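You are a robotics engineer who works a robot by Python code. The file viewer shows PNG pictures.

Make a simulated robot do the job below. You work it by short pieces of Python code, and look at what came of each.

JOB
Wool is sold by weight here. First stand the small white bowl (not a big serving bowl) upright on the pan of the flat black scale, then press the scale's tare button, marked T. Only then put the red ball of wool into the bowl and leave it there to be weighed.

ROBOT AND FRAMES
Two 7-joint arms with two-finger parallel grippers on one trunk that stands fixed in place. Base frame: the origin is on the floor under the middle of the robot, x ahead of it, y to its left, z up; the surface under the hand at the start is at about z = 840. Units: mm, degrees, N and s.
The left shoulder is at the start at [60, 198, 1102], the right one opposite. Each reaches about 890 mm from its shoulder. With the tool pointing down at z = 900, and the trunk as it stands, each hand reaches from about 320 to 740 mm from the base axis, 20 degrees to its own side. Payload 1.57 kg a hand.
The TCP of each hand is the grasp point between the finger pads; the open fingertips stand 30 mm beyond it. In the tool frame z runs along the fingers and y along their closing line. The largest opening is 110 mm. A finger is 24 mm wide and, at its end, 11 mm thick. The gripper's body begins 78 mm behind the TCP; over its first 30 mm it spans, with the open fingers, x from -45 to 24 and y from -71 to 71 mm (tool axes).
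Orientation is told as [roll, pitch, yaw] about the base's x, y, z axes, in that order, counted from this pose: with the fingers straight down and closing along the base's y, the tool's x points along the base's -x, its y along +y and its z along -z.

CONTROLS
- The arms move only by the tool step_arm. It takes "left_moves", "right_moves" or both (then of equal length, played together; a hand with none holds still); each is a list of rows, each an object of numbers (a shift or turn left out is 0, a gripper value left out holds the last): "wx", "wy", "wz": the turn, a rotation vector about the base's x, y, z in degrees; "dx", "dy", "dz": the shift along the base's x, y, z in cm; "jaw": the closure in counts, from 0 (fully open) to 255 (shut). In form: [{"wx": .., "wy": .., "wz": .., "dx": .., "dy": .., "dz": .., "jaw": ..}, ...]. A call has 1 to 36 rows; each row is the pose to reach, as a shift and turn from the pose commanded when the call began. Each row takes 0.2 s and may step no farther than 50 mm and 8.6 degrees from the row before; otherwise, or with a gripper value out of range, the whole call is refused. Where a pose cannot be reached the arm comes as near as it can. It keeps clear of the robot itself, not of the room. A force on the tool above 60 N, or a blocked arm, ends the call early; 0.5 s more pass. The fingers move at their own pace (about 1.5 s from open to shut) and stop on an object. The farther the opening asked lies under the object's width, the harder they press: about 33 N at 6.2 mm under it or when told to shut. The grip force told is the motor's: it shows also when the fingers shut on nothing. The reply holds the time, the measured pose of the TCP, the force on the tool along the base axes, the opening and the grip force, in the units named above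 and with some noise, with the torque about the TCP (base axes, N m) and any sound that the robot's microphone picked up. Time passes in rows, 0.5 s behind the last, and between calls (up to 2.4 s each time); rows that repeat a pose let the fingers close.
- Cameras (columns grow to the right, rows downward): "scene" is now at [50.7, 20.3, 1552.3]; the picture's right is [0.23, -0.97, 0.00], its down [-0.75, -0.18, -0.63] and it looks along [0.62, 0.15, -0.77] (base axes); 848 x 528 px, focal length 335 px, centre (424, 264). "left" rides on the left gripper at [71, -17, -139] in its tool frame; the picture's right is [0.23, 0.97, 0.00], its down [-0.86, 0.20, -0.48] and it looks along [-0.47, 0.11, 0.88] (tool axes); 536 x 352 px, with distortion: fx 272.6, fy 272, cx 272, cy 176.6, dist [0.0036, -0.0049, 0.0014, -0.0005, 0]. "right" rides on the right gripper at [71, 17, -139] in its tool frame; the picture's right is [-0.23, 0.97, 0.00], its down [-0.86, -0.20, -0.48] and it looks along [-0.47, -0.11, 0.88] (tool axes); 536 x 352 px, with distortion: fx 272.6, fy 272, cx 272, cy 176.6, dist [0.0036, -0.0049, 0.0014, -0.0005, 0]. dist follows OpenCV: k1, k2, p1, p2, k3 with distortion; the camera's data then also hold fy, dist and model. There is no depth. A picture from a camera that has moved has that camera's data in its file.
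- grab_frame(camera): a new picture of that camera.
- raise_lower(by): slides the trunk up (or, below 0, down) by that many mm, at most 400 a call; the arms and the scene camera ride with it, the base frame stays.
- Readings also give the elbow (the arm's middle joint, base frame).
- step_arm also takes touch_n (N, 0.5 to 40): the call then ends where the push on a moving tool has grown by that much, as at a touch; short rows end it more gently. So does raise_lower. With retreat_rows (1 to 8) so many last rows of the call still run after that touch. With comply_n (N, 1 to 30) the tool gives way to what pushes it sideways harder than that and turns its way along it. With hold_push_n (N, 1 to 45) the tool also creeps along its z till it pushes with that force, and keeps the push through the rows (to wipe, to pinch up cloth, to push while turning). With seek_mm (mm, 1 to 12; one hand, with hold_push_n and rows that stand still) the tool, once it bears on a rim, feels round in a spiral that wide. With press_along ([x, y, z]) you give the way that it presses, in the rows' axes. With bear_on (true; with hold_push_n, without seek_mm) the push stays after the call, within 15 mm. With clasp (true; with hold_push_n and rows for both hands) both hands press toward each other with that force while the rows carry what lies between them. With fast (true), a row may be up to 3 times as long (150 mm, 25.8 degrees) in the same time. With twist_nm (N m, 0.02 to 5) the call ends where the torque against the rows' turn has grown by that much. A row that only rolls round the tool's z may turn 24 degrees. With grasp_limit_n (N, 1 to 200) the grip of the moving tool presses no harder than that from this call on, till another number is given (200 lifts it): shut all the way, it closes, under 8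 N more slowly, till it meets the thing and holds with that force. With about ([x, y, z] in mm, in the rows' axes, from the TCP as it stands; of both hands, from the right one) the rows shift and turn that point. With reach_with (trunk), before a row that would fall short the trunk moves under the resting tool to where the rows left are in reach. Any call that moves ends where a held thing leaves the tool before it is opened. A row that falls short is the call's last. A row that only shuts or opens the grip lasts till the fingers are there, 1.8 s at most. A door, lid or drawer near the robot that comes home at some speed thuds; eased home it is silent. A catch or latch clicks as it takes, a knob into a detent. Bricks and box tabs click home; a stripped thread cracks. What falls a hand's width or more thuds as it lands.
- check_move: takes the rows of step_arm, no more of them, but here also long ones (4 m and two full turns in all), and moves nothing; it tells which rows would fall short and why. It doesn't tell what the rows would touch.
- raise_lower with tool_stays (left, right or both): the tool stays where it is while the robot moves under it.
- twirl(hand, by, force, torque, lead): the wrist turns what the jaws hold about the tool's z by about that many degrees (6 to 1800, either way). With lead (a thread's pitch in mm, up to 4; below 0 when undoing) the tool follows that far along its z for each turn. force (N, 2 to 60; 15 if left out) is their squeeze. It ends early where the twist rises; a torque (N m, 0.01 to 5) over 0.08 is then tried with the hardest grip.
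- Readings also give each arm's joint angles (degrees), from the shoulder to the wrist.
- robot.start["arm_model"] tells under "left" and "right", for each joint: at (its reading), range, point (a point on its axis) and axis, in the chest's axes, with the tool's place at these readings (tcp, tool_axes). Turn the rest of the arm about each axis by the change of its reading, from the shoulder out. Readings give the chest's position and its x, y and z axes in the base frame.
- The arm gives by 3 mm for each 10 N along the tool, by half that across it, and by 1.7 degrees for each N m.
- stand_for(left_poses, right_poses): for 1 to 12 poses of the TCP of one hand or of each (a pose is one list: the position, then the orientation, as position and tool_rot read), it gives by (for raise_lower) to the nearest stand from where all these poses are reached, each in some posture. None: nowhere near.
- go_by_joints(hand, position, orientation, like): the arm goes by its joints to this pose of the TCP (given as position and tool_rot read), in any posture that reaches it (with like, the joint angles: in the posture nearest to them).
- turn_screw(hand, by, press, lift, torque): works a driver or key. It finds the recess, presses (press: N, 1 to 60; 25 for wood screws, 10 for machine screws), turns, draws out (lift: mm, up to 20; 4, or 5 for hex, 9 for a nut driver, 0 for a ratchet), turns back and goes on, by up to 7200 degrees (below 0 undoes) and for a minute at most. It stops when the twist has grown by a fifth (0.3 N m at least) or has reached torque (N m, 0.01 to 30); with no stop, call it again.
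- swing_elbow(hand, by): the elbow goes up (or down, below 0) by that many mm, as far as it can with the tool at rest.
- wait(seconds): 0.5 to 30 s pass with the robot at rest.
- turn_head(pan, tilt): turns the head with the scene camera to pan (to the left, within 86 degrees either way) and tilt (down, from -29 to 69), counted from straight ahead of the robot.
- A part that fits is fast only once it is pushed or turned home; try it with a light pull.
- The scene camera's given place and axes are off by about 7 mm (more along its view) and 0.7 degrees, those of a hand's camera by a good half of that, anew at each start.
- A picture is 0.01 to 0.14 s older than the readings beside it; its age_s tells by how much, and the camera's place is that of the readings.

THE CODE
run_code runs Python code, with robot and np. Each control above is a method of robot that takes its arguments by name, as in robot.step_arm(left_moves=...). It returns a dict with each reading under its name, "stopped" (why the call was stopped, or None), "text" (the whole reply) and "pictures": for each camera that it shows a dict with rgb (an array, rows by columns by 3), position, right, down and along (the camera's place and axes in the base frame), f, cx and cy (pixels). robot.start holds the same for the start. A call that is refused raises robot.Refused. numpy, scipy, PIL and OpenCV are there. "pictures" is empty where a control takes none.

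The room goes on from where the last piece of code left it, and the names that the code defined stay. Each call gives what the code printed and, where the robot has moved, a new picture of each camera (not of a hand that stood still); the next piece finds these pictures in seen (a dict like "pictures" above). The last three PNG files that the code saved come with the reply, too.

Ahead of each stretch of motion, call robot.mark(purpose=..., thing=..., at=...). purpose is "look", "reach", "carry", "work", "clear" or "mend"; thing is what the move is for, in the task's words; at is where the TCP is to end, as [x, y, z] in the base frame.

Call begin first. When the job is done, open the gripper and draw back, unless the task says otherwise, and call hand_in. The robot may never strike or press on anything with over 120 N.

Request:
begin()

```text
The code runs in /workdir/runs/start0.
time_s: 0.0
left_position: [314.3, 428.2, 1092.8]
left_tool_rot: [0.0, 0.0, 0.1]
left_ft_force: [1.0, -0.5, 0.8]
left_wrist_torque: [-0.02, 0.02, -0.03]
left_opening: 110.2
left_grip_force: 0.0
left_joint angles: [51.7, -16.9, 18.8, 113.2, -11.9, 72.0, -30.5]
left_elbow: [33.0, 253.6, 1404.4]
right_position: [390.7, 13.9, 1133.0]
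right_tool_rot: [-0.1, 0.1, -0.1]
right_ft_force: [0.3, 0.2, -0.7]
right_wrist_torque: [0.01, 0.0, 0.0]
right_opening: 109.9
right_grip_force: 0.1
right_joint angles: [-70.9, 18.9, -35.3, 97.3, -5.5, 79.1, 37.5]
right_elbow: [120.5, -190.1, 1407.3]
trunk travel left (down, up): [-550.0, 40.0]
chest position: [1.1, 0.5, 1102.3]
chest axes: [[1.0, 0.0, -0.0008], [0.0, 1.0, -0.0009], [0.0008, 0.0009, 1.0]]
head pan, tilt: [13.4, 50.6]
at 0 s; pictures: scene, right, left
```

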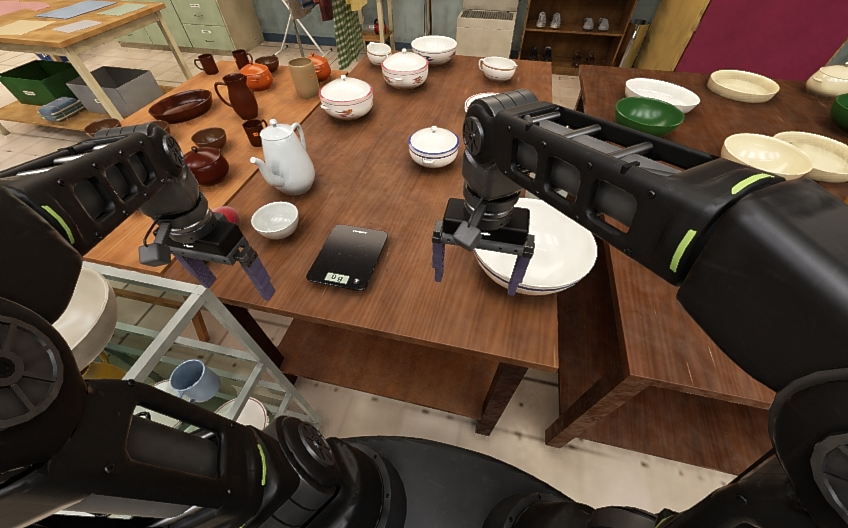

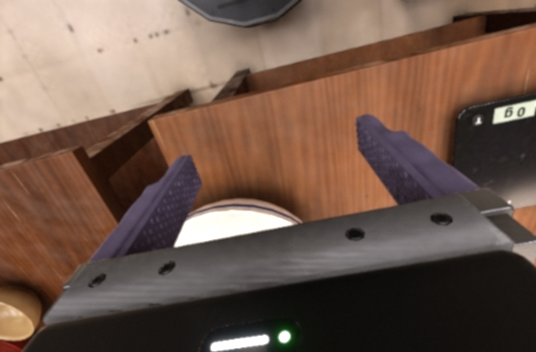

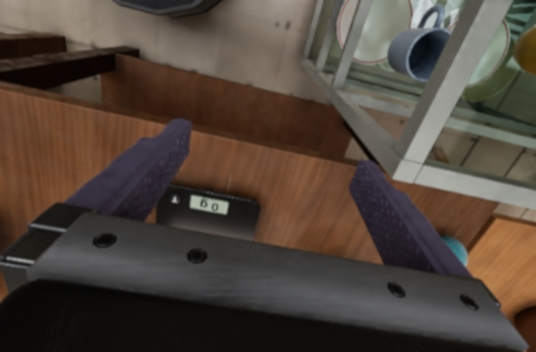

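```python
from PIL import Image
import cv2
S=robot.start
print(S.keys())
for k,p in S['pictures'].items():
    print(k,{a:(b if a!='rgb' else b.shape) for a,b in p.items()})
print(S['arm_model'])
def crop(p,box,s,name):
    im=Image.fromarray(np.asarray(p['rgb']).astype(np.uint8)).crop(box)
    im=im.resize((int(im.width*s),int(im.height*s)),Image.LANCZOS); im.save(name)
crop(S['pictures']['scene'],(180,160,420,320),5,'a.png')
crop(S['pictures']['scene'],(0,0,848,528),2,'b.png')
crop(S['pictures']['right'],(416,70,536,220),6,'c.png')
```

```text
dict_keys(['stopped', 'text', 'time_s', 'left_position', 'left_tool_rot', 'left_ft_force', 'left_wrist_torque', 'left_opening', 'left_grip_force', 'left_joint angles', 'left_elbow', 'right_position', 'right_tool_rot', 'right_ft_force', 'right_wrist_torque', 'right_opening', 'right_grip_force', 'right_joint angles', 'right_elbow', 'trunk travel left (down, up)', 'chest position', 'chest axes', 'head pan, tilt', 'pictures', 'arm_model'])
scene {'position': array([  50.7,   20.3, 1552.3]), 'right': array([ 2.325e-01, -9.726e-01,  6.000e-04]), 'down': array([-0.7517, -0.1801, -0.6345]), 'along': array([ 0.6172,  0.1471, -0.7729]), 'f': 334.6, 'cx': 424.0, 'cy': 264.0, 'age_s': 0.065, 'rgb': (528, 848, 3)}
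right {'position': array([ 318.9,   31.5, 1273.9]), 'right': array([ 0.2273,  0.9738, -0.001 ]), 'down': array([ 0.8552, -0.1992,  0.4784]), 'along': array([ 0.4658, -0.1096, -0.8781]), 'f': 272.6, 'cx': 272.0, 'cy': 176.6, 'fy': 272.0, 'dist': array([ 0.0036, -0.0049,  0.0014, -0.0005,  0.    ]), 'model': 'radial', 'age_s': 0.076, 'rgb': (352, 536, 3)}
left {'position': array([ 243.2,  412.9, 1230.7]), 'right': array([-0.2265,  0.9741, -0.0012]), 'down': array([0.8555, 0.1996, 0.4778]), 'along': array([ 0.4656,  0.1072, -0.8785]), 'f': 272.6, 'cx': 272.0, 'cy': 176.6, 'fy': 272.0, 'dist': array([ 0.0036, -0.0049,  0.0014, -0.0005,  0.    ]), 'model': 'radial', 'age_s': 0.063, 'rgb': (352, 536, 3)}
{'left': {'at': [51.72, -16.86, 18.82, 113.19, -11.91, 72.02, -30.53], 'range': [[-129.0, 129.0], [-84.0, 118.0], [-147.0, 147.0], [2.0, 147.0], [-164.0, 164.0], [-81.0, 81.0], [-172.0, 172.0]], 'point': [[59.2, 142.6, -150.2], [59.1, 197.5, 0.5], [42.4, 208.0, 90.7], [32.9, 253.1, 304.4], [126.3, 316.9, 305.0], [313.0, 427.0, 234.9], [313.1, 427.0, 164.9]], 'axis': [[-0.0008, 0.3421, 0.9397], [-0.7849, 0.5821, -0.2125], [0.1805, -0.1134, -0.977], [-0.5517, 0.8107, -0.196], [-0.8196, -0.4834, 0.3077], [-0.5079, 0.8614, 0.0004], [-0.0007, -0.0009, 1.0]], 'slides': [False, False, False, False, False, False, False], 'tcp': [313.2, 427.2, -8.1], 'tool_axes': [[-1.0, 0.0, -0.0007], [0.0, 1.0, 0.0009], [0.0007, 0.0009, -1.0]]}, 'right': {'at': [-70.86, 18.87, -35.29, 97.32, -5.45, 79.11, 37.5], 'range': [[-129.0, 129.0], [-84.0, 118.0], [-147.0, 147.0], [2.0, 147.0], [-164.0, 164.0], [-81.0, 81.0], [-172.0, 172.0]], 'point': [[59.2, -144.3, -150.4], [59.1, -199.4, 0.1], [68.8, -202.9, 91.9], [120.4, -189.6, 304.0], [211.3, -124.1, 319.1], [388.8, 12.1, 276.4], [388.9, 12.2, 206.4]],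 'axis': [[0.0008, 0.3437, -0.9391], [-0.9448, 0.3079, 0.1119], [0.1052, -0.0384, 0.9937], [-0.592, 0.8005, 0.0936], [0.7792, 0.5981, -0.1877], [-0.6089, 0.7933, 0.0003], [0.0009, 0.001, -1.0]], 'slides': [False, False, False, False, False, False, False], 'tcp': [389.0, 12.4, 33.4], 'tool_axes': [[-1.0, -0.0001, -0.0009], [-0.0001, 1.0, 0.001], [0.0009, 0.001, -1.0]]}}
at 0 s; pictures: a.png, b.png, c.png
```

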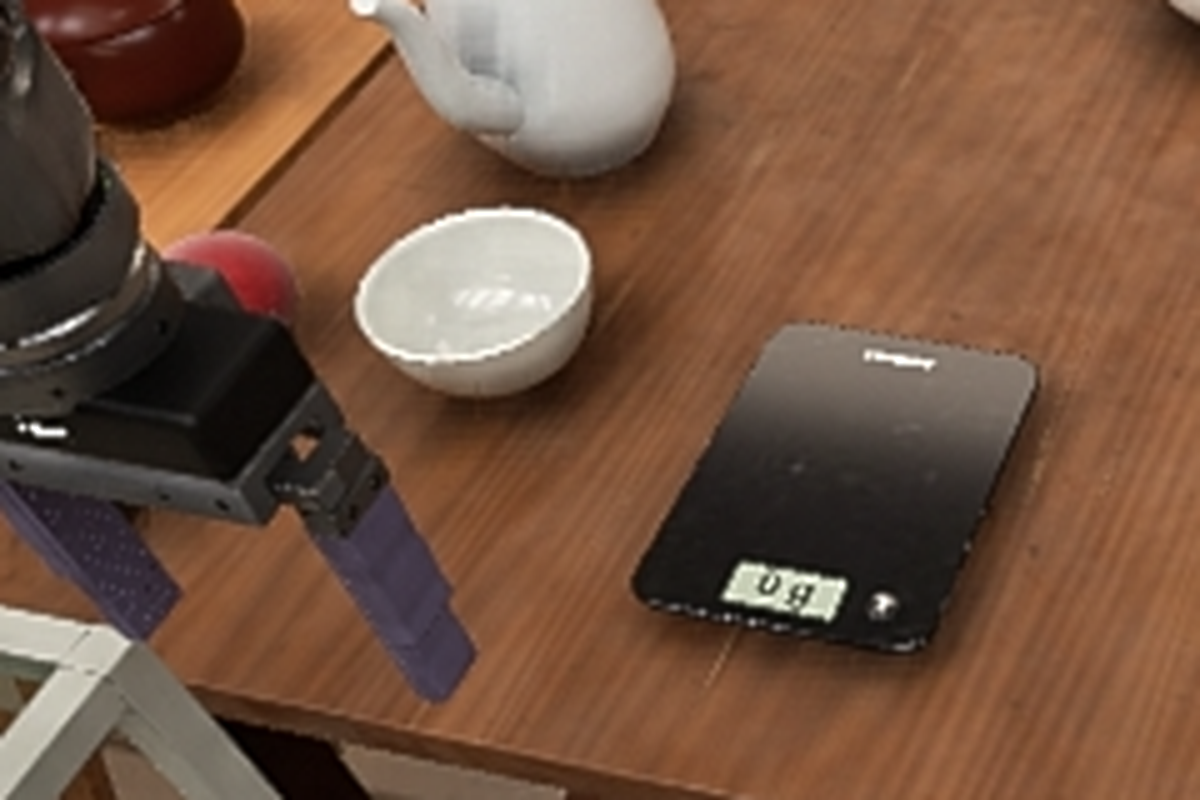

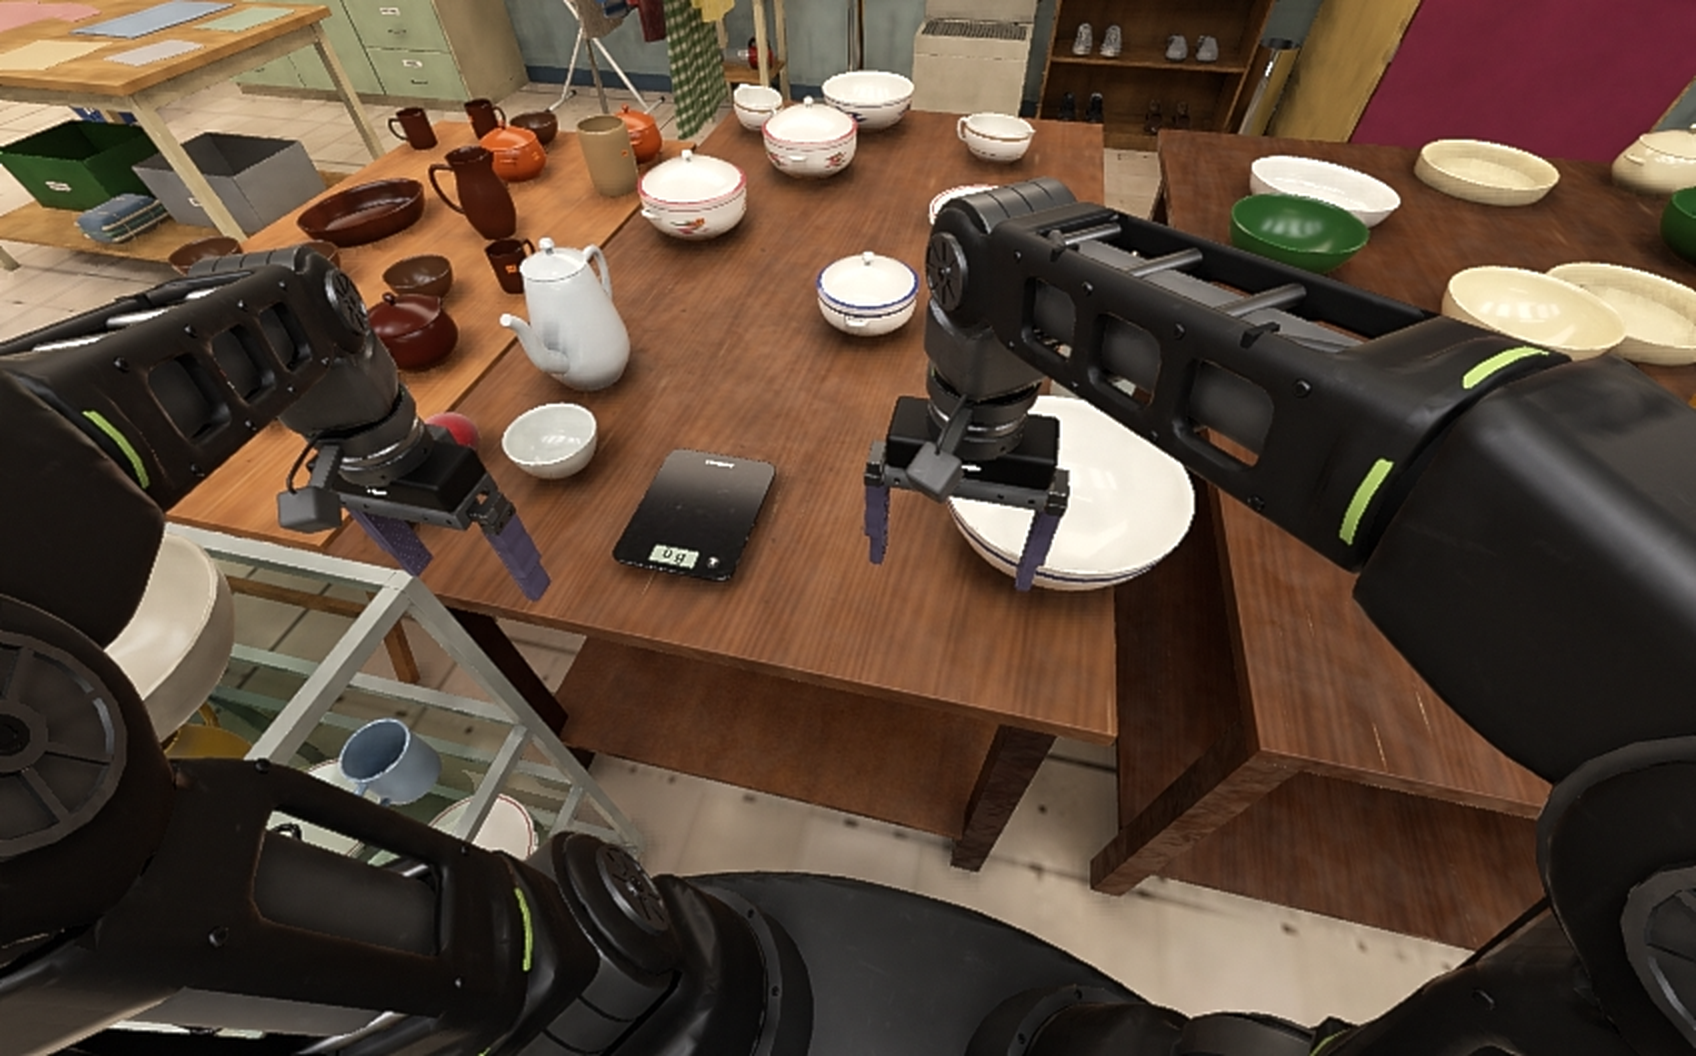

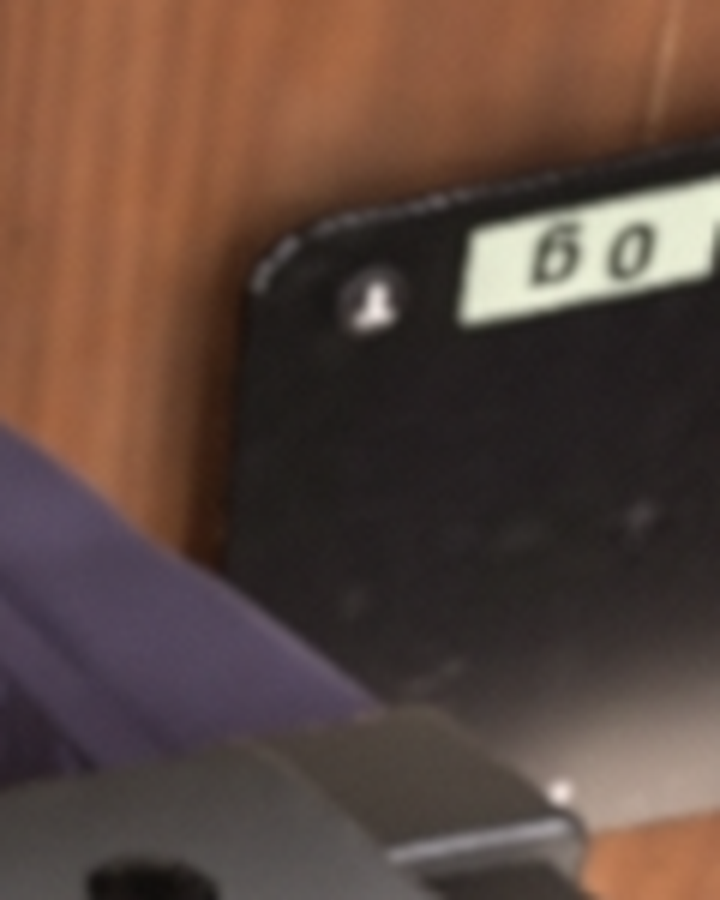

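```python
def ray(p,u,v):
    fy=p.get('fy',p['f'])
    if 'dist' in p:
        K=np.array([[p['f'],0,p['cx']],[0,fy,p['cy']],[0,0,1]])
        x,y=cv2.undistortPoints(np.array([[[u,v]]],float),K,np.array(p['dist'],float))[0,0]
    else: x,y=(u-p['cx'])/p['f'],(v-p['cy'])/fy
    d=np.array(p['along'])+x*np.array(p['right'])+y*np.array(p['down'])
    return np.array(p['position'],float),d/np.linalg.norm(d)
def onz(p,u,v,z):
    o,d=ray(p,u,v); return o+d*(z-o[2])/d[2]
def proj(p,P):
    P=np.atleast_2d(P)-np.array(p['position'])
    c=np.stack([P@np.array(p['right']),P@np.array(p['down']),P@np.array(p['along'])],1)
    K=np.array([[p['f'],0,p['cx']],[0,p.get('fy',p['f']),p['cy']],[0,0,1]])
    return cv2.projectPoints(c,np.zeros(3),np.zeros(3),K,np.array(p.get('dist',np.zeros(5)),float))[0][:,0]
def tri(obs):
    A=np.zeros((3,3));b=np.zeros(3);R=[]
    for p,u,v in obs:
        o,d=ray(p,u,v);M=np.eye(3)-np.outer(d,d);A+=M;b+=M@o;R.append((M,o))
    X=np.linalg.solve(A,b)
    return X.round(1),[round(float(np.linalg.norm(M@(X-o))),1) for M,o in R]
P0=S['pictures']; sc,L0,R0=P0['scene'],P0['left'],P0['right']
print('T',tri([(sc,356.4,281),(R0,478,120.5),(L0,175,199)]))
print('T',tri([(R0,478,120.5),(L0,175,199)]))
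print('disp',tri([(sc,337,278),(R0,515,112),(L0,209,205)]))
for n,(u,v) in dict(fl=(305,281),fr=(365,291),br=(389,231),bl=(336,224)).items(): print(n,onz(sc,u,v,858).round())
for z in (890,900,910):
    pts=[(251.5,221),(260,208),(281,201.5),(298,211),(290,225),(268,232.5)]
    Q=np.array([onz(sc,u,v,z) for u,v in pts])
    A=np.c_[2*Q[:,:2],np.ones(len(Q))];s=np.linalg.lstsq(A,(Q[:,:2]**2).sum(1),rcond=None)[0]
    print(z,s[:2],np.sqrt(s[2]+s[0]**2+s[1]**2))
print('ball',onz(sc,225,218,872))
print('teal',onz(L0,450,252,870))
print('pot',onz(sc,295,183,850),'spout',onz(sc,253,160,980))
crop(L0,(130,160,290,260),6,'c.png')
crop(sc,(200,180,320,260),9,'a.png')
crop(L0,(268,0,536,352),3,'b.png')
```

```text
T (array([514.2, 313.2, 857.4]), [4.9, 2.5, 2.9])
T (array([514.4, 314.6, 860.4]), [0.7, 0.7])
disp (array([513.4, 367.7, 856.1]), [6.1, 2.9, 3.8])
fl [479. 437. 858.]
fr [485. 276. 858.]
br [703. 281. 858.]
bl [694. 443. 858.]
890 [653.16603275 608.35717422] 65.14056224934995
900 [644.06945971 599.47815906] 64.15701155858126
910 [634.97288666 590.5991439 ] 63.17346086781432
ball [628.10380087 764.33989522 872.        ]
teal [510.6768568  798.19501877 870.        ]
pot [855.02752694 661.54260773 850.        ] spout [778.02939446 715.94568876 980.        ]
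at 0 s; pictures: c.png, a.png, b.png
```

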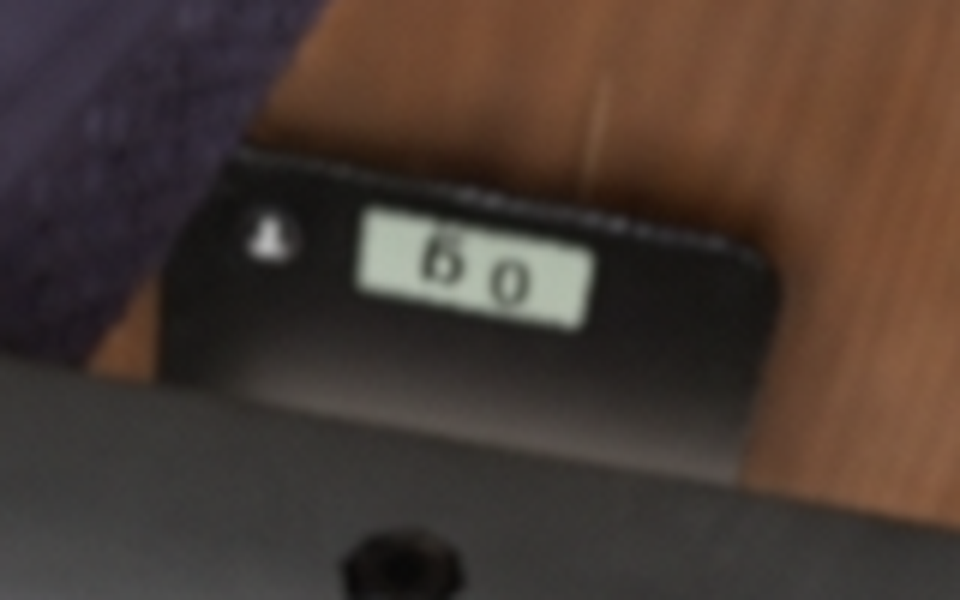

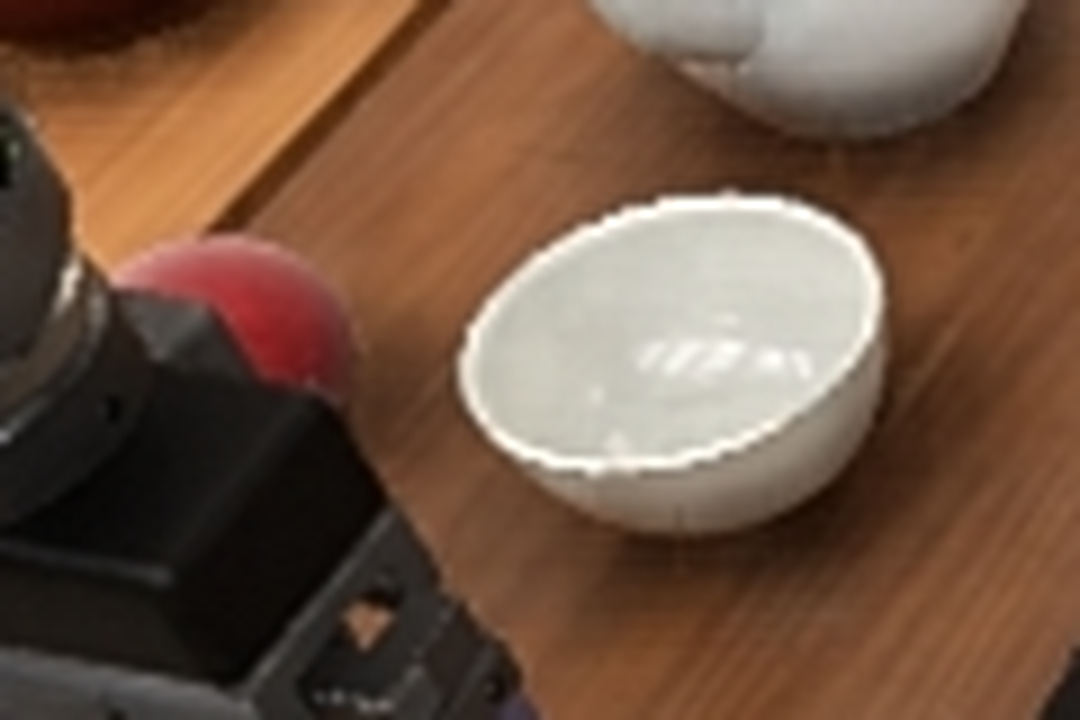

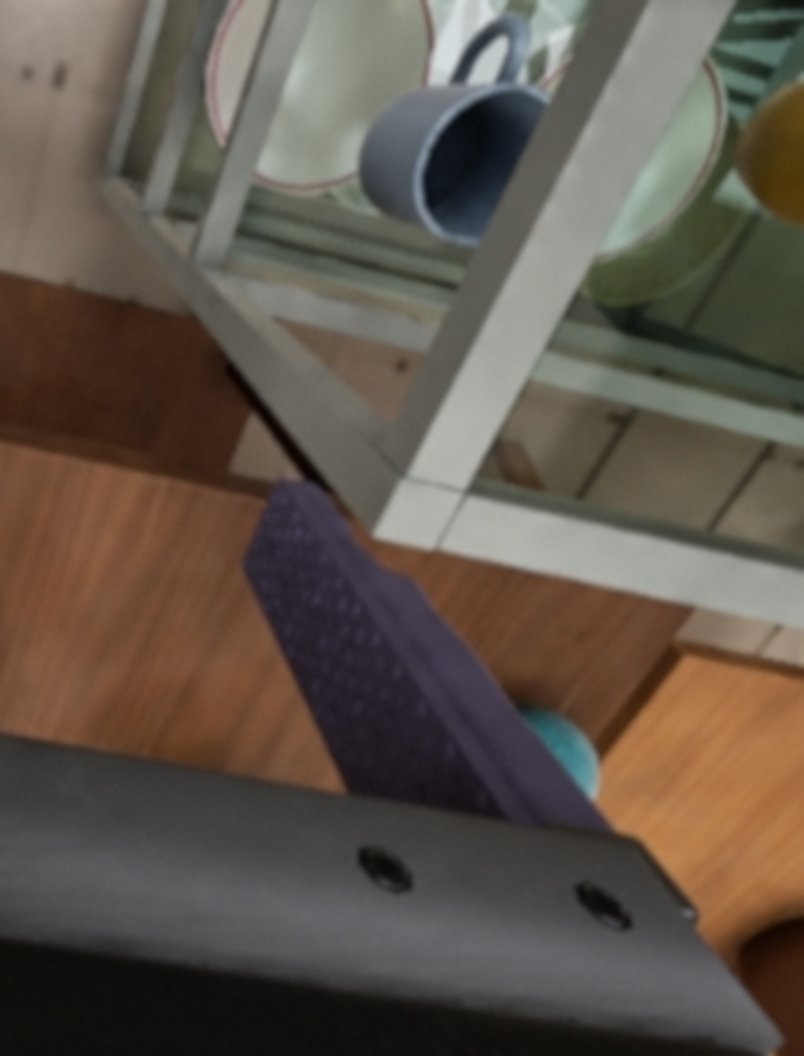

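```python
from scipy.spatial.transform import Rotation as Rot, Slerp
print('rack corner',tri([(sc,206.5,288.5),(L0,393,179.5)]))
R_DOWN=np.diag([-1.,1,-1])
def Rtool(rpy): return Rot.from_euler('xyz',rpy,degrees=True).as_matrix()@R_DOWN
def rpy_of(R): return Rot.from_matrix(R@R_DOWN.T).as_euler('xyz',degrees=True)
def rows_from(p0,R0_,poses,jaws=None):
    out=[]
    for i,(p,R) in enumerate(poses):
        w=Rot.from_matrix(R@R0_.T).as_rotvec(degrees=True); d=(np.array(p)-p0)/10
        r=dict(dx=float(d[0]),dy=float(d[1]),dz=float(d[2]),wx=float(w[0]),wy=float(w[1]),wz=float(w[2]))
        if jaws is not None and jaws[i] is not None: r['jaw']=int(round(jaws[i]))
        out.append(r)
    return out
def jaw_for(mm): return 255*(1-mm/110)
cur_p=np.array(S['left_position'],float); cur_R=Rtool(S['left_tool_rot'])
def chk(poses):
    r=robot.check_move(left_moves=rows_from(cur_p,cur_R,poses)); print(r['text'])
yaw=-40; Rb=Rtool([20,0,yaw]); print(Rb.round(2))
rad=np.array([-np.sin(np.radians(yaw)),np.cos(np.radians(yaw)),0])
g=np.array([645,600,898.])-61*rad
pl=np.array([612,360,918.])-61*rad
Rw=Rtool([0,-48,45]); print(Rw.round(2))
ball=np.array([628,764,875.])
chk([(g-Rb[:,2]*100,Rb),(g,Rb),(g+[0,0,60],Rb),(pl+[0,0,40],Rb),(pl,Rb),(pl-Rb[:,2]*60,Rb),([514,314,930],Rtool([0,0,0])),([514,314,888],Rtool([0,0,0])),([514,330,990],Rtool([0,0,0])),(ball-Rw[:,2]*110,Rw),(ball,Rw),(ball+[-30,-30,100],Rw),([612,360,990],Rtool([0,-15,20])),([612,360,915],Rtool([0,-15,20]))])
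```

```text
rack corner (array([363.6, 594.5, 938. ]), [4.6, 4.6])
[[-0.77  0.6   0.22]
 [ 0.64  0.72  0.26]
 [ 0.    0.34 -0.94]]
[[-0.47 -0.71  0.53]
 [-0.47  0.71  0.53]
 [-0.74  0.   -0.67]]
every row is in reach
at 0 s; pictures: scene
```

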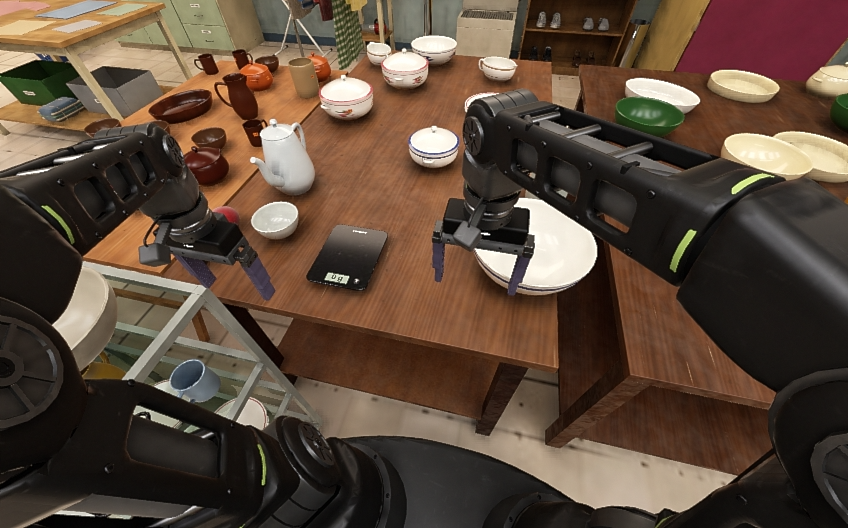

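```python
from scipy.interpolate import CubicSpline, PchipInterpolator
def plan(way,step=32,ang=6.0,nmin=3):
    """smooth eased path from the commanded pose through way=[(p,R),...]"""
    Ps=np.array([cur_p]+[np.array(w[0],float) for w in way]); Rs=Rot.from_matrix([cur_R]+[w[1] for w in way])
    c=[max(np.linalg.norm(Ps[i+1]-Ps[i])/step,np.degrees((Rs[i+1]*Rs[i].inv()).magnitude())/ang,1e-3) for i in range(len(way))]
    s=np.r_[0,np.cumsum(c)]
    f=PchipInterpolator(s,Ps); sl=Slerp(s,Rs)
    n=max(nmin,int(np.ceil(s[-1]+2)))
    v=np.ones(n); 
    for i,k in enumerate((0.35,0.7)):
        v[i]=min(v[i],k); v[-1-i]=min(v[-1-i],k)
    t=np.minimum(np.cumsum(v)/v.sum()*s[-1],s[-1])
    return [(f(x),sl(x).as_matrix()) for x in t]
def show(r):
    print({k:r[k] for k in ('stopped','time_s','left_position','left_tool_rot','left_ft_force','left_wrist_torque','left_opening','left_grip_force','left_joint angles','left_elbow') if k in r})
def go(poses,jaws=None,**kw):
    global cur_p,cur_R,last
    r=robot.step_arm(left_moves=rows_from(cur_p,cur_R,poses,jaws),**kw); last=r
    if r['stopped']: cur_p=np.array(r['left_position'],float); cur_R=Rtool(r['left_tool_rot'])
    else: cur_p=np.array(poses[-1][0],float); cur_R=poses[-1][1]
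    print(r['text']); return r
pre=g-Rb[:,2]*95
ps=plan([(pre,Rb)])
robot.mark(purpose='reach',thing='small white bowl',at=[float(x) for x in pre])
r=go(ps,list(np.linspace(0,jaw_for(46),len(ps)+1)[1:]))
```

```text
time_s: 3.6
left_position: [584.1, 527.6, 989.5]
left_tool_rot: [19.7, 0.1, -40.2]
left_ft_force: [-0.3, -0.4, -0.5]
left_wrist_torque: [0.01, -0.01, 0.04]
left_opening: 46.3
left_grip_force: 0.0
left_joint angles: [40.8, 31.0, 25.1, 75.7, -48.4, 57.1, -43.7]
left_elbow: [208.6, 387.7, 1294.6]
right_position: [390.9, 14.4, 1133.1]
right_tool_rot: [-0.2, 0.2, -0.1]
right_ft_force: [-0.5, 0.3, -0.7]
right_wrist_torque: [0.0, 0.01, 0.01]
right_opening: 109.9
right_grip_force: 0.1
right_joint angles: [-70.9, 18.8, -35.3, 97.3, -5.5, 79.2, 37.6]
right_elbow: [120.3, -190.8, 1403.2]
left joints allow a turn about the tool's z of: [130.0, -270.0]
trunk travel left (down, up): [-550.0, 40.0]
chest position: [1.8, 0.7, 1102.1]
chest axes: [[1.0, 0.0, -0.0015], [0.0, 1.0, -0.0012], [0.0015, 0.0012, 1.0]]
head pan, tilt: [13.4, 50.6]
at 4 s; pictures: scene, left
```

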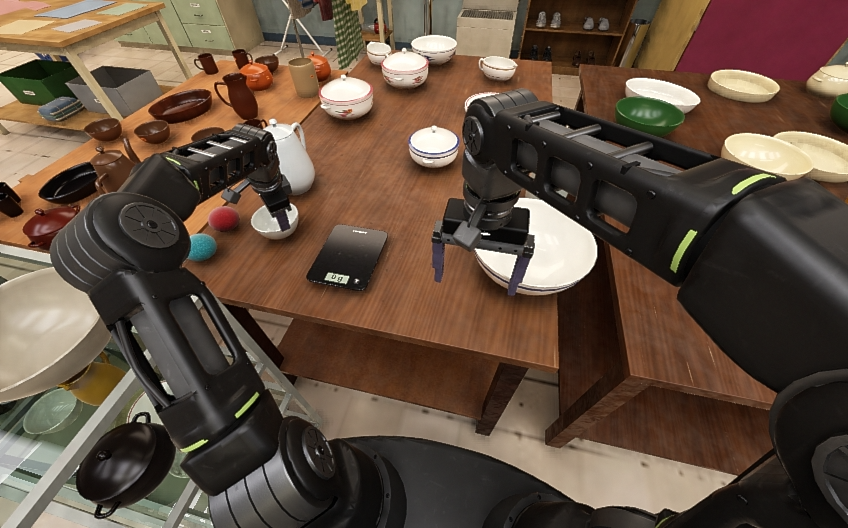

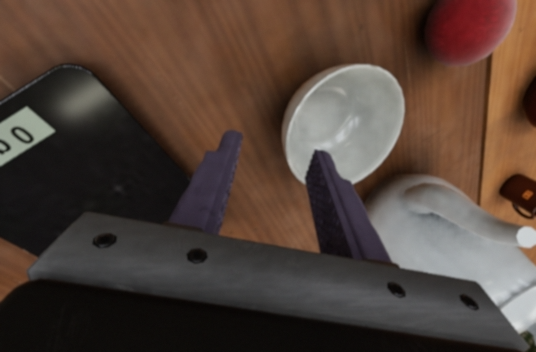

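```python
L1=seen['left']; sc1=seen['scene']
crop(L1,(260,40,440,210),6,'a.png')
crop(sc1,(170,185,310,275),8,'b.png')
crop(L1,(400,0,536,90),7,'c.png')
```

```text
at 4 s; pictures: a.png, b.png, c.png
```

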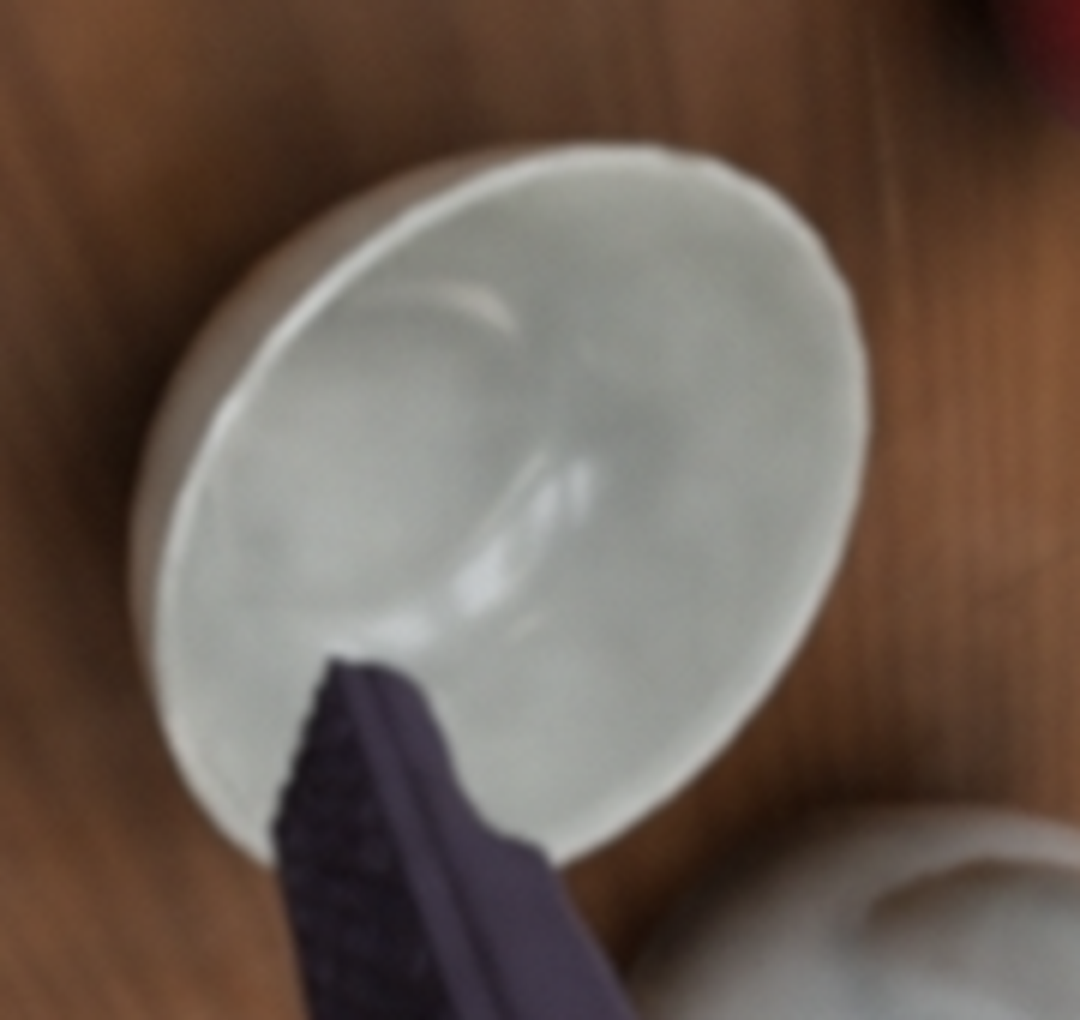

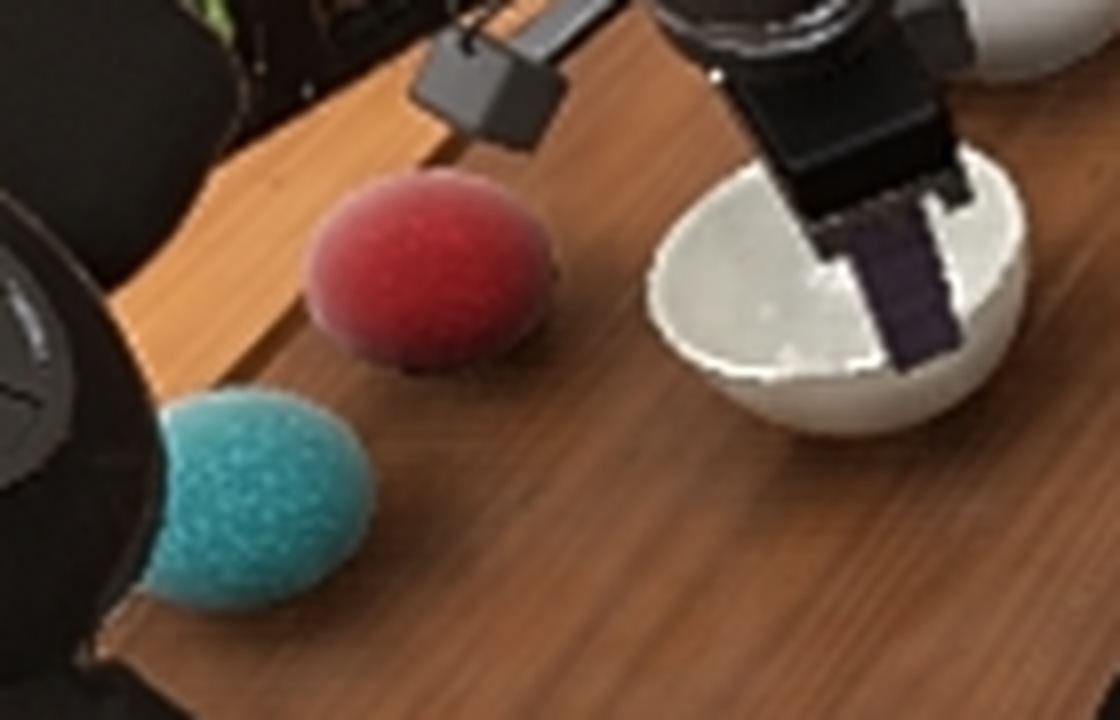

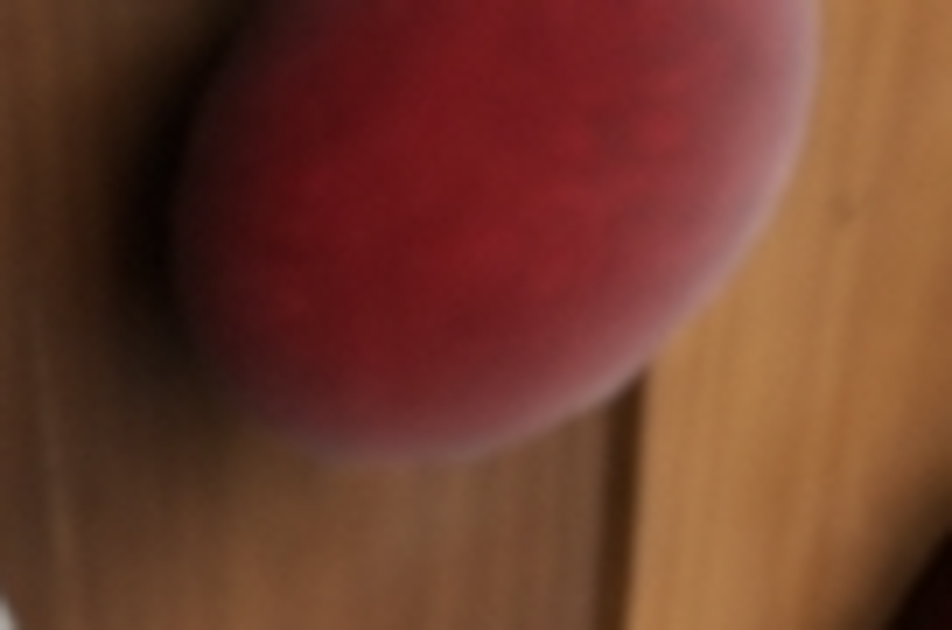

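```python
from scipy.optimize import least_squares
def un(pts,box,s): return [(box[0]+u/s-0.5,box[1]+v/s-0.5) for u,v in pts]
rimL=un([(620,143),(720,160),(800,215),(853,300),(871,410),(850,540),(790,665),(690,780),(570,862),(255,858),(185,780),(155,670),(165,540),(215,415),(290,310),(400,215),(510,160)],(260,40),6)
rimS=un([(458,370),(490,305),(570,240),(660,200),(760,193),(840,218),(884,285),(872,350),(800,418),(700,463),(600,477),(520,457),(472,415)],(200,180),9)
def circ(p,pts,z):
    Q=np.array([onz(p,u,v,z) for u,v in pts]);A=np.c_[2*Q[:,:2],np.ones(len(Q))];s=np.linalg.lstsq(A,(Q[:,:2]**2).sum(1),rcond=None)[0]
    r=np.sqrt(s[2]+s[0]**2+s[1]**2); return s[:2].round(1),round(r,1),round(np.std(np.linalg.norm(Q[:,:2]-s[:2],axis=1)),2)
for z in (885,890,895,900,905,910): print(z,circ(L1,rimL,z),circ(sc,rimS,z))
def cone(p,pts):
    D=np.array([ray(p,u,v)[1] for u,v in pts]); a=np.linalg.lstsq(D,np.ones(len(D)),rcond=None)[0]
    h=np.arccos(1/np.linalg.norm(a)); a/=np.linalg.norm(a); return np.array(p['position']),a,h,np.degrees(np.arccos(D@a)-h).round(2)
bL=un([(250,15),(195,120),(172,220),(190,340),(260,430),(400,465),(520,445),(640,375),(740,265),(800,150),(820,30)],(400,0),7)
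bS=un([(305,275),(335,205),(430,168),(520,200),(556,270),(520,335),(420,372),(335,340)],(170,185),8)
tS=un([(160,410),(250,385),(340,415),(376,490),(335,570),(230,610),(150,590)],(170,185),8)
for p,pts in ((L1,bL),(sc1,bS),(sc1,tS)):
    o,a,h,res=cone(p,pts); print(res)
    for z in (865,875,885):
        t=(z-o[2])/a[2]; print(z,(o+a*t).round(1),round(t*np.sin(h),1))
# display corners seen by L0 and L1
print('disp far-left',tri([(L0,130+583/6-.5,160+331/6-.5),(L1,55,131)]),'near-left',tri([(L0,130+597/6-.5,160+250/6-.5),(L1,27,106)]))
print('scene same',onz(sc,180+738/5-.5,160+560/5-.5,859),onz(sc,180+720/5-.5,160+601/5-.5,859), onz(sc,180+882/5-.5,160+605/5-.5,859))
print('spout',tri([(sc,252.5,160.5),(L1,526,236)]))
```

```text
885 (array([674.5, 619.9]), np.float64(72.5), np.float64(0.19)) (array([658.5, 614.1]), np.float64(66.7), np.float64(1.07))
890 (array([670.5, 617.8]), np.float64(70.9), np.float64(0.19)) (array([654. , 609.6]), np.float64(66.2), np.float64(1.07))
895 (array([666.5, 615.7]), np.float64(69.3), np.float64(0.18)) (array([649.4, 605.2]), np.float64(65.7), np.float64(1.06))
900 (array([662.4, 613.7]), np.float64(67.7), np.float64(0.18)) (array([644.9, 600.7]), np.float64(65.2), np.float64(1.05))
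905 (array([658.4, 611.6]), np.float64(66.1), np.float64(0.17)) (array([640.3, 596.3]), np.float64(64.7), np.float64(1.04))
910 (array([654.4, 609.5]), np.float64(64.5), np.float64(0.17)) (array([635.8, 591.8]), np.float64(64.2), np.float64(1.03))
[ 0.14 -0.07 -0.13 -0.08  0.11  0.08  0.1  -0.06 -0.18 -0.07  0.15]
865 [649.  792.9 865. ] 40.9
875 [642.6 782.2 875. ] 39.2
885 [636.3 771.4 885. ] 37.6
[ 0.04 -0.08 -0.06  0.07  0.09 -0.13 -0.05  0.1 ]
865 [631.5 775.1 865. ] 39.0
875 [623.1 764.2 875. ] 38.5
885 [614.7 753.2 885. ] 37.9
[-0.1  -0.01  0.11  0.02 -0.13 -0.01  0.11]
865 [515.  770.1 865. ] 39.3
875 [508.3 759.2 875. ] 38.7
885 [501.6 748.3 885. ] 38.1
disp far-left (array([526.2, 399.6, 863.8]), [1.6, 1.6]) near-left (array([502.1, 398.7, 859.4]), [2.2, 2.2])
scene same [520.08128922 394.31898113 859.        ] [492.91830316 392.2969844  859.        ] [509.97311492 310.0707684  859.        ]
spout (array([ 692.6,  640.6, 1047. ]), [4.1, 4.1])
at 4 s; pictures: none, as the robot has not moved
```

```python
bc=np.array([657.5,611,904.])
Rb=Rtool([17.5,0,yaw])
g=bc-64*rad
ps=plan([(g-Rb[:,2]*45,Rb),(g,Rb)],step=20)
chk(ps)
robot.mark(purpose='reach',thing='small white bowl',at=[float(x) for x in g])
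r=go(ps)
```

```text
every row is in reach
time_s: 5.5
left_position: [615.0, 561.9, 903.5]
left_tool_rot: [17.5, 0.1, -40.0]
left_ft_force: [0.1, -0.4, 0.0]
left_wrist_torque: [0.03, 0.03, 0.02]
left_opening: 46.3
left_grip_force: 0.0
left_joint angles: [40.2, 46.7, 22.3, 60.3, -49.0, 55.9, -48.8]
left_elbow: [258.7, 403.3, 1227.1]
right_position: [390.9, 14.4, 1133.1]
right_tool_rot: [-0.2, 0.2, -0.1]
right_ft_force: [-0.1, -0.5, -0.8]
right_wrist_torque: [-0.02, 0.01, 0.02]
right_opening: 109.9
right_grip_force: 0.1
right_joint angles: [-71.0, 18.7, -35.3, 97.4, -5.5, 79.2, 37.6]
right_elbow: [120.3, -190.8, 1403.2]
left joints allow a turn about the tool's z of: [130.0, -260.0]
trunk travel left (down, up): [-550.0, 40.0]
chest position: [2.0, 0.9, 1102.1]
chest axes: [[1.0, 0.0, -0.0017], [0.0, 1.0, -0.0013], [0.0017, 0.0013, 1.0]]
head pan, tilt: [13.4, 50.6]
at 5 s; pictures: scene, left
```

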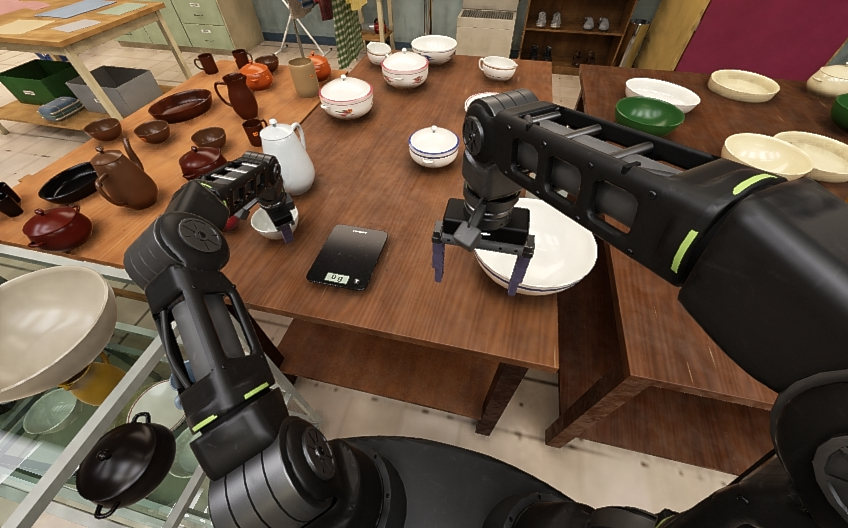

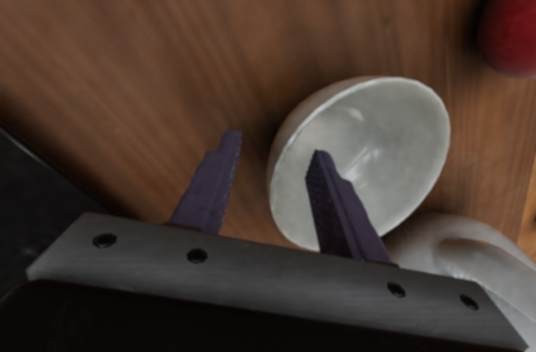

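```python
from PIL import ImageDraw
L2=seen['left']
def over(p,box,s,name,curves):
    im=Image.fromarray(np.asarray(p['rgb']).astype(np.uint8)).crop(box); im=im.resize((int(im.width*s),int(im.height*s)),Image.LANCZOS)
    d=ImageDraw.Draw(im)
    for C,col in curves:
        for u,v in proj(p,np.array(C,float)):
            x,y=(u+.5-box[0])*s,(v+.5-box[1])*s; d.ellipse([x-2,y-2,x+2,y+2],fill=col)
    im.save(name)
def ring(c,r,n=48):
    t=np.linspace(0,2*np.pi,n,endpoint=False); return np.array(c)+r*np.c_[np.cos(t),np.sin(t),0*t]
over(L2,(240,55,470,270),5,'a.png',[(ring([658.4,611.6,905],66.1),'red'),([r['left_position']],'lime')])
```

```text
at 5 s; pictures: a.png
```

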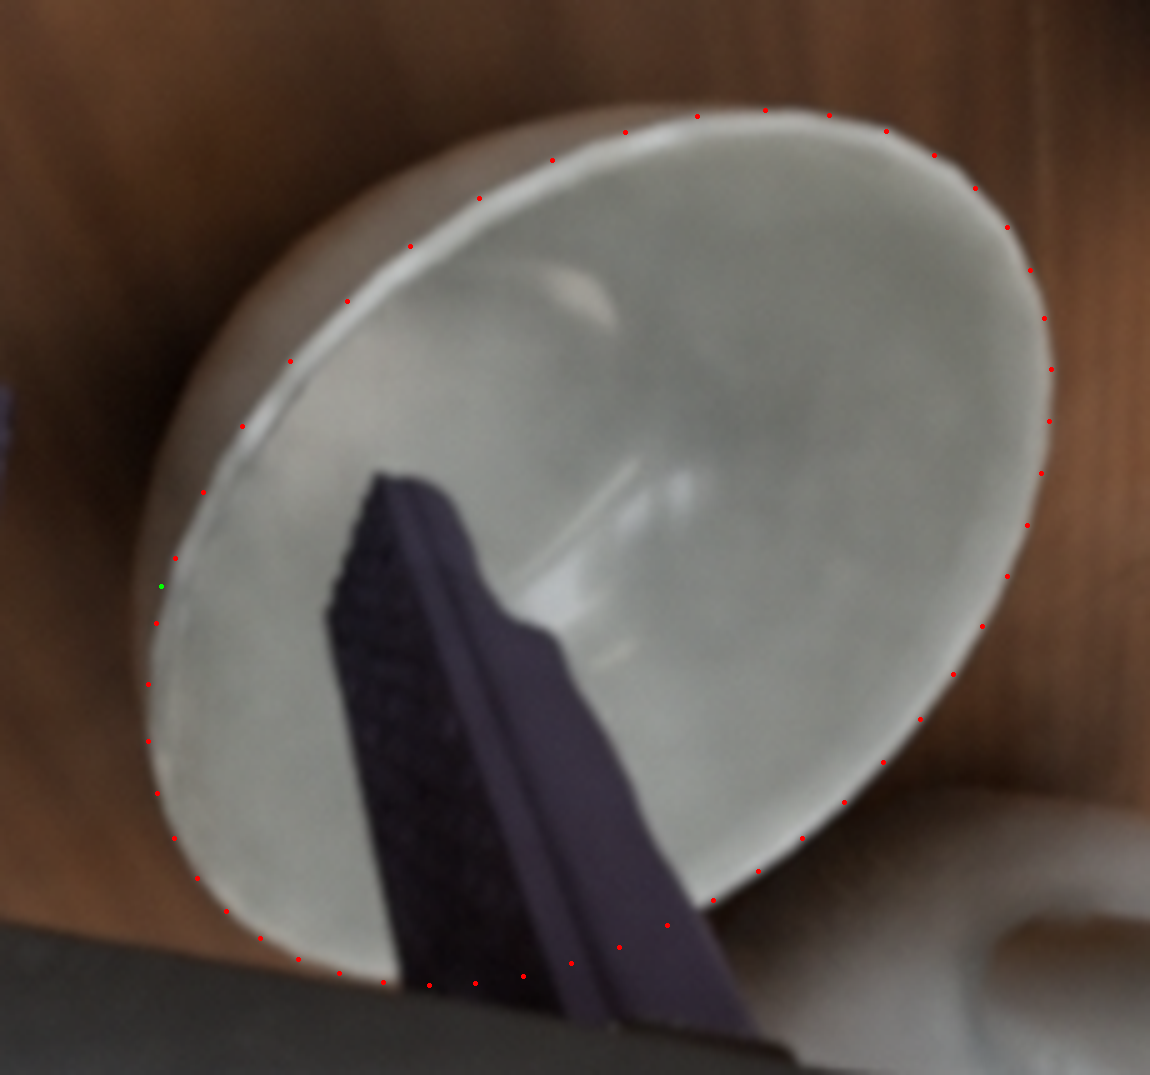

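```python
r=go([(cur_p,cur_R)],[255],grasp_limit_n=28)
```

```text
time_s: 7.0
left_position: [617.5, 562.9, 907.4]
left_tool_rot: [18.2, -0.3, -39.9]
left_ft_force: [0.6, 1.3, 3.0]
left_mean force: [0.03, 0.4, 0.67]
left_wrist_torque: [0.27, -0.35, 0.12]
left_opening: 7.7
left_grip_force: 23.8
left_joint angles: [40.3, 46.2, 22.2, 60.9, -49.1, 55.1, -48.2]
left_elbow: [257.6, 402.2, 1227.9]
right_position: [390.6, 14.3, 1133.1]
right_tool_rot: [-0.2, 0.2, -0.1]
right_ft_force: [0.0, -0.3, 0.4]
right_mean force: [0.11, -0.08, 0.13]
right_wrist_torque: [0.01, 0.0, -0.05]
right_opening: 109.9
right_grip_force: 0.1
right_joint angles: [-70.9, 18.8, -35.3, 97.4, -5.5, 79.2, 37.6]
right_elbow: [120.3, -190.8, 1403.2]
left joints allow a turn about the tool's z of: [130.0, -260.0]
trunk travel left (down, up): [-550.0, 40.0]
chest position: [1.6, 0.7, 1102.2]
chest axes: [[1.0, 0.0001, -0.0013], [-0.0001, 1.0, -0.0011], [0.0013, 0.0011, 1.0]]
head pan, tilt: [13.4, 50.6]
at 7 s; pictures: scene, left
```

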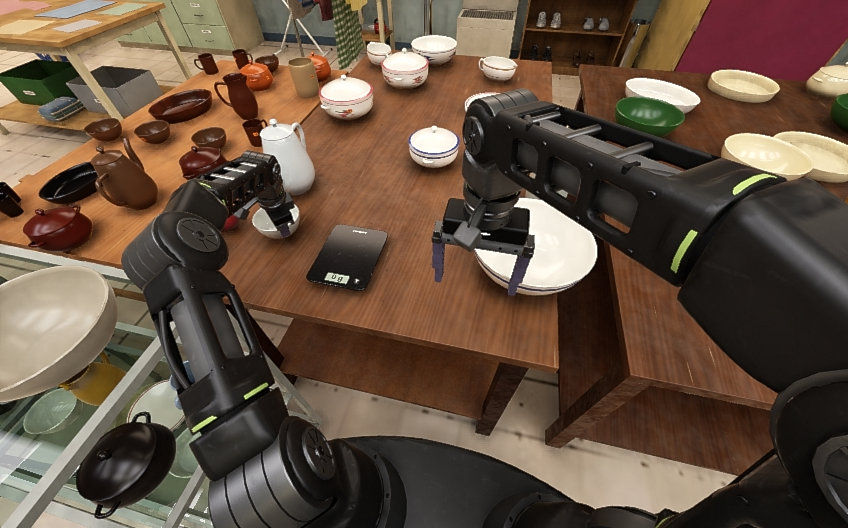

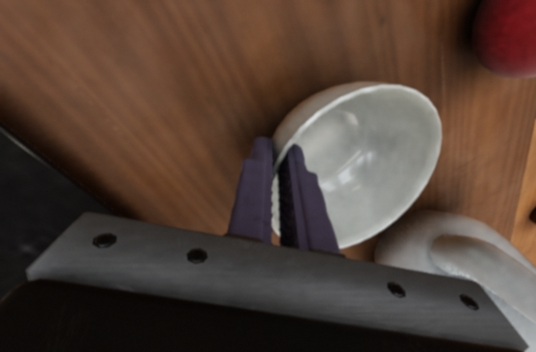

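```python
pan=np.array([617,366,924.])
Rc=Rtool([21,0,yaw])
pl=pan-64*rad
ps=plan([(g+[-4,-8,48],Rc),((g+pl)/2+[0,0,56],Rc),(pl+[0,0,30],Rc)],step=26)
robot.mark(purpose='carry',thing='small white bowl',at=[float(x) for x in pl])
r=go(ps)
```

```text
time_s: 10.3
left_position: [576.0, 316.9, 955.0]
left_tool_rot: [20.6, 0.1, -40.1]
left_ft_force: [-0.4, -0.1, -2.0]
left_wrist_torque: [-0.11, 0.12, -0.01]
left_opening: 7.2
left_grip_force: 26.3
left_joint angles: [20.3, 27.5, 22.0, 100.0, -59.5, 54.3, -7.7]
left_elbow: [225.4, 329.5, 1327.9]
right_position: [391.0, 14.2, 1133.0]
right_tool_rot: [-0.2, 0.2, -0.1]
right_ft_force: [-0.2, 0.1, -0.5]
right_wrist_torque: [0.0, 0.01, 0.01]
right_opening: 109.9
right_grip_force: 0.1
right_joint angles: [-70.9, 18.8, -35.2, 97.4, -5.5, 79.2, 37.6]
right_elbow: [121.1, -189.2, 1408.2]
left joints allow a turn about the tool's z of: [170.0, -190.0]
trunk travel left (down, up): [-550.0, 40.0]
chest position: [2.0, 0.3, 1102.4]
chest axes: [[1.0, 0.0, -0.0017], [0.0, 1.0, -0.0009], [0.0017, 0.0009, 1.0]]
head pan, tilt: [13.4, 50.6]
at 10 s; pictures: scene, left
```

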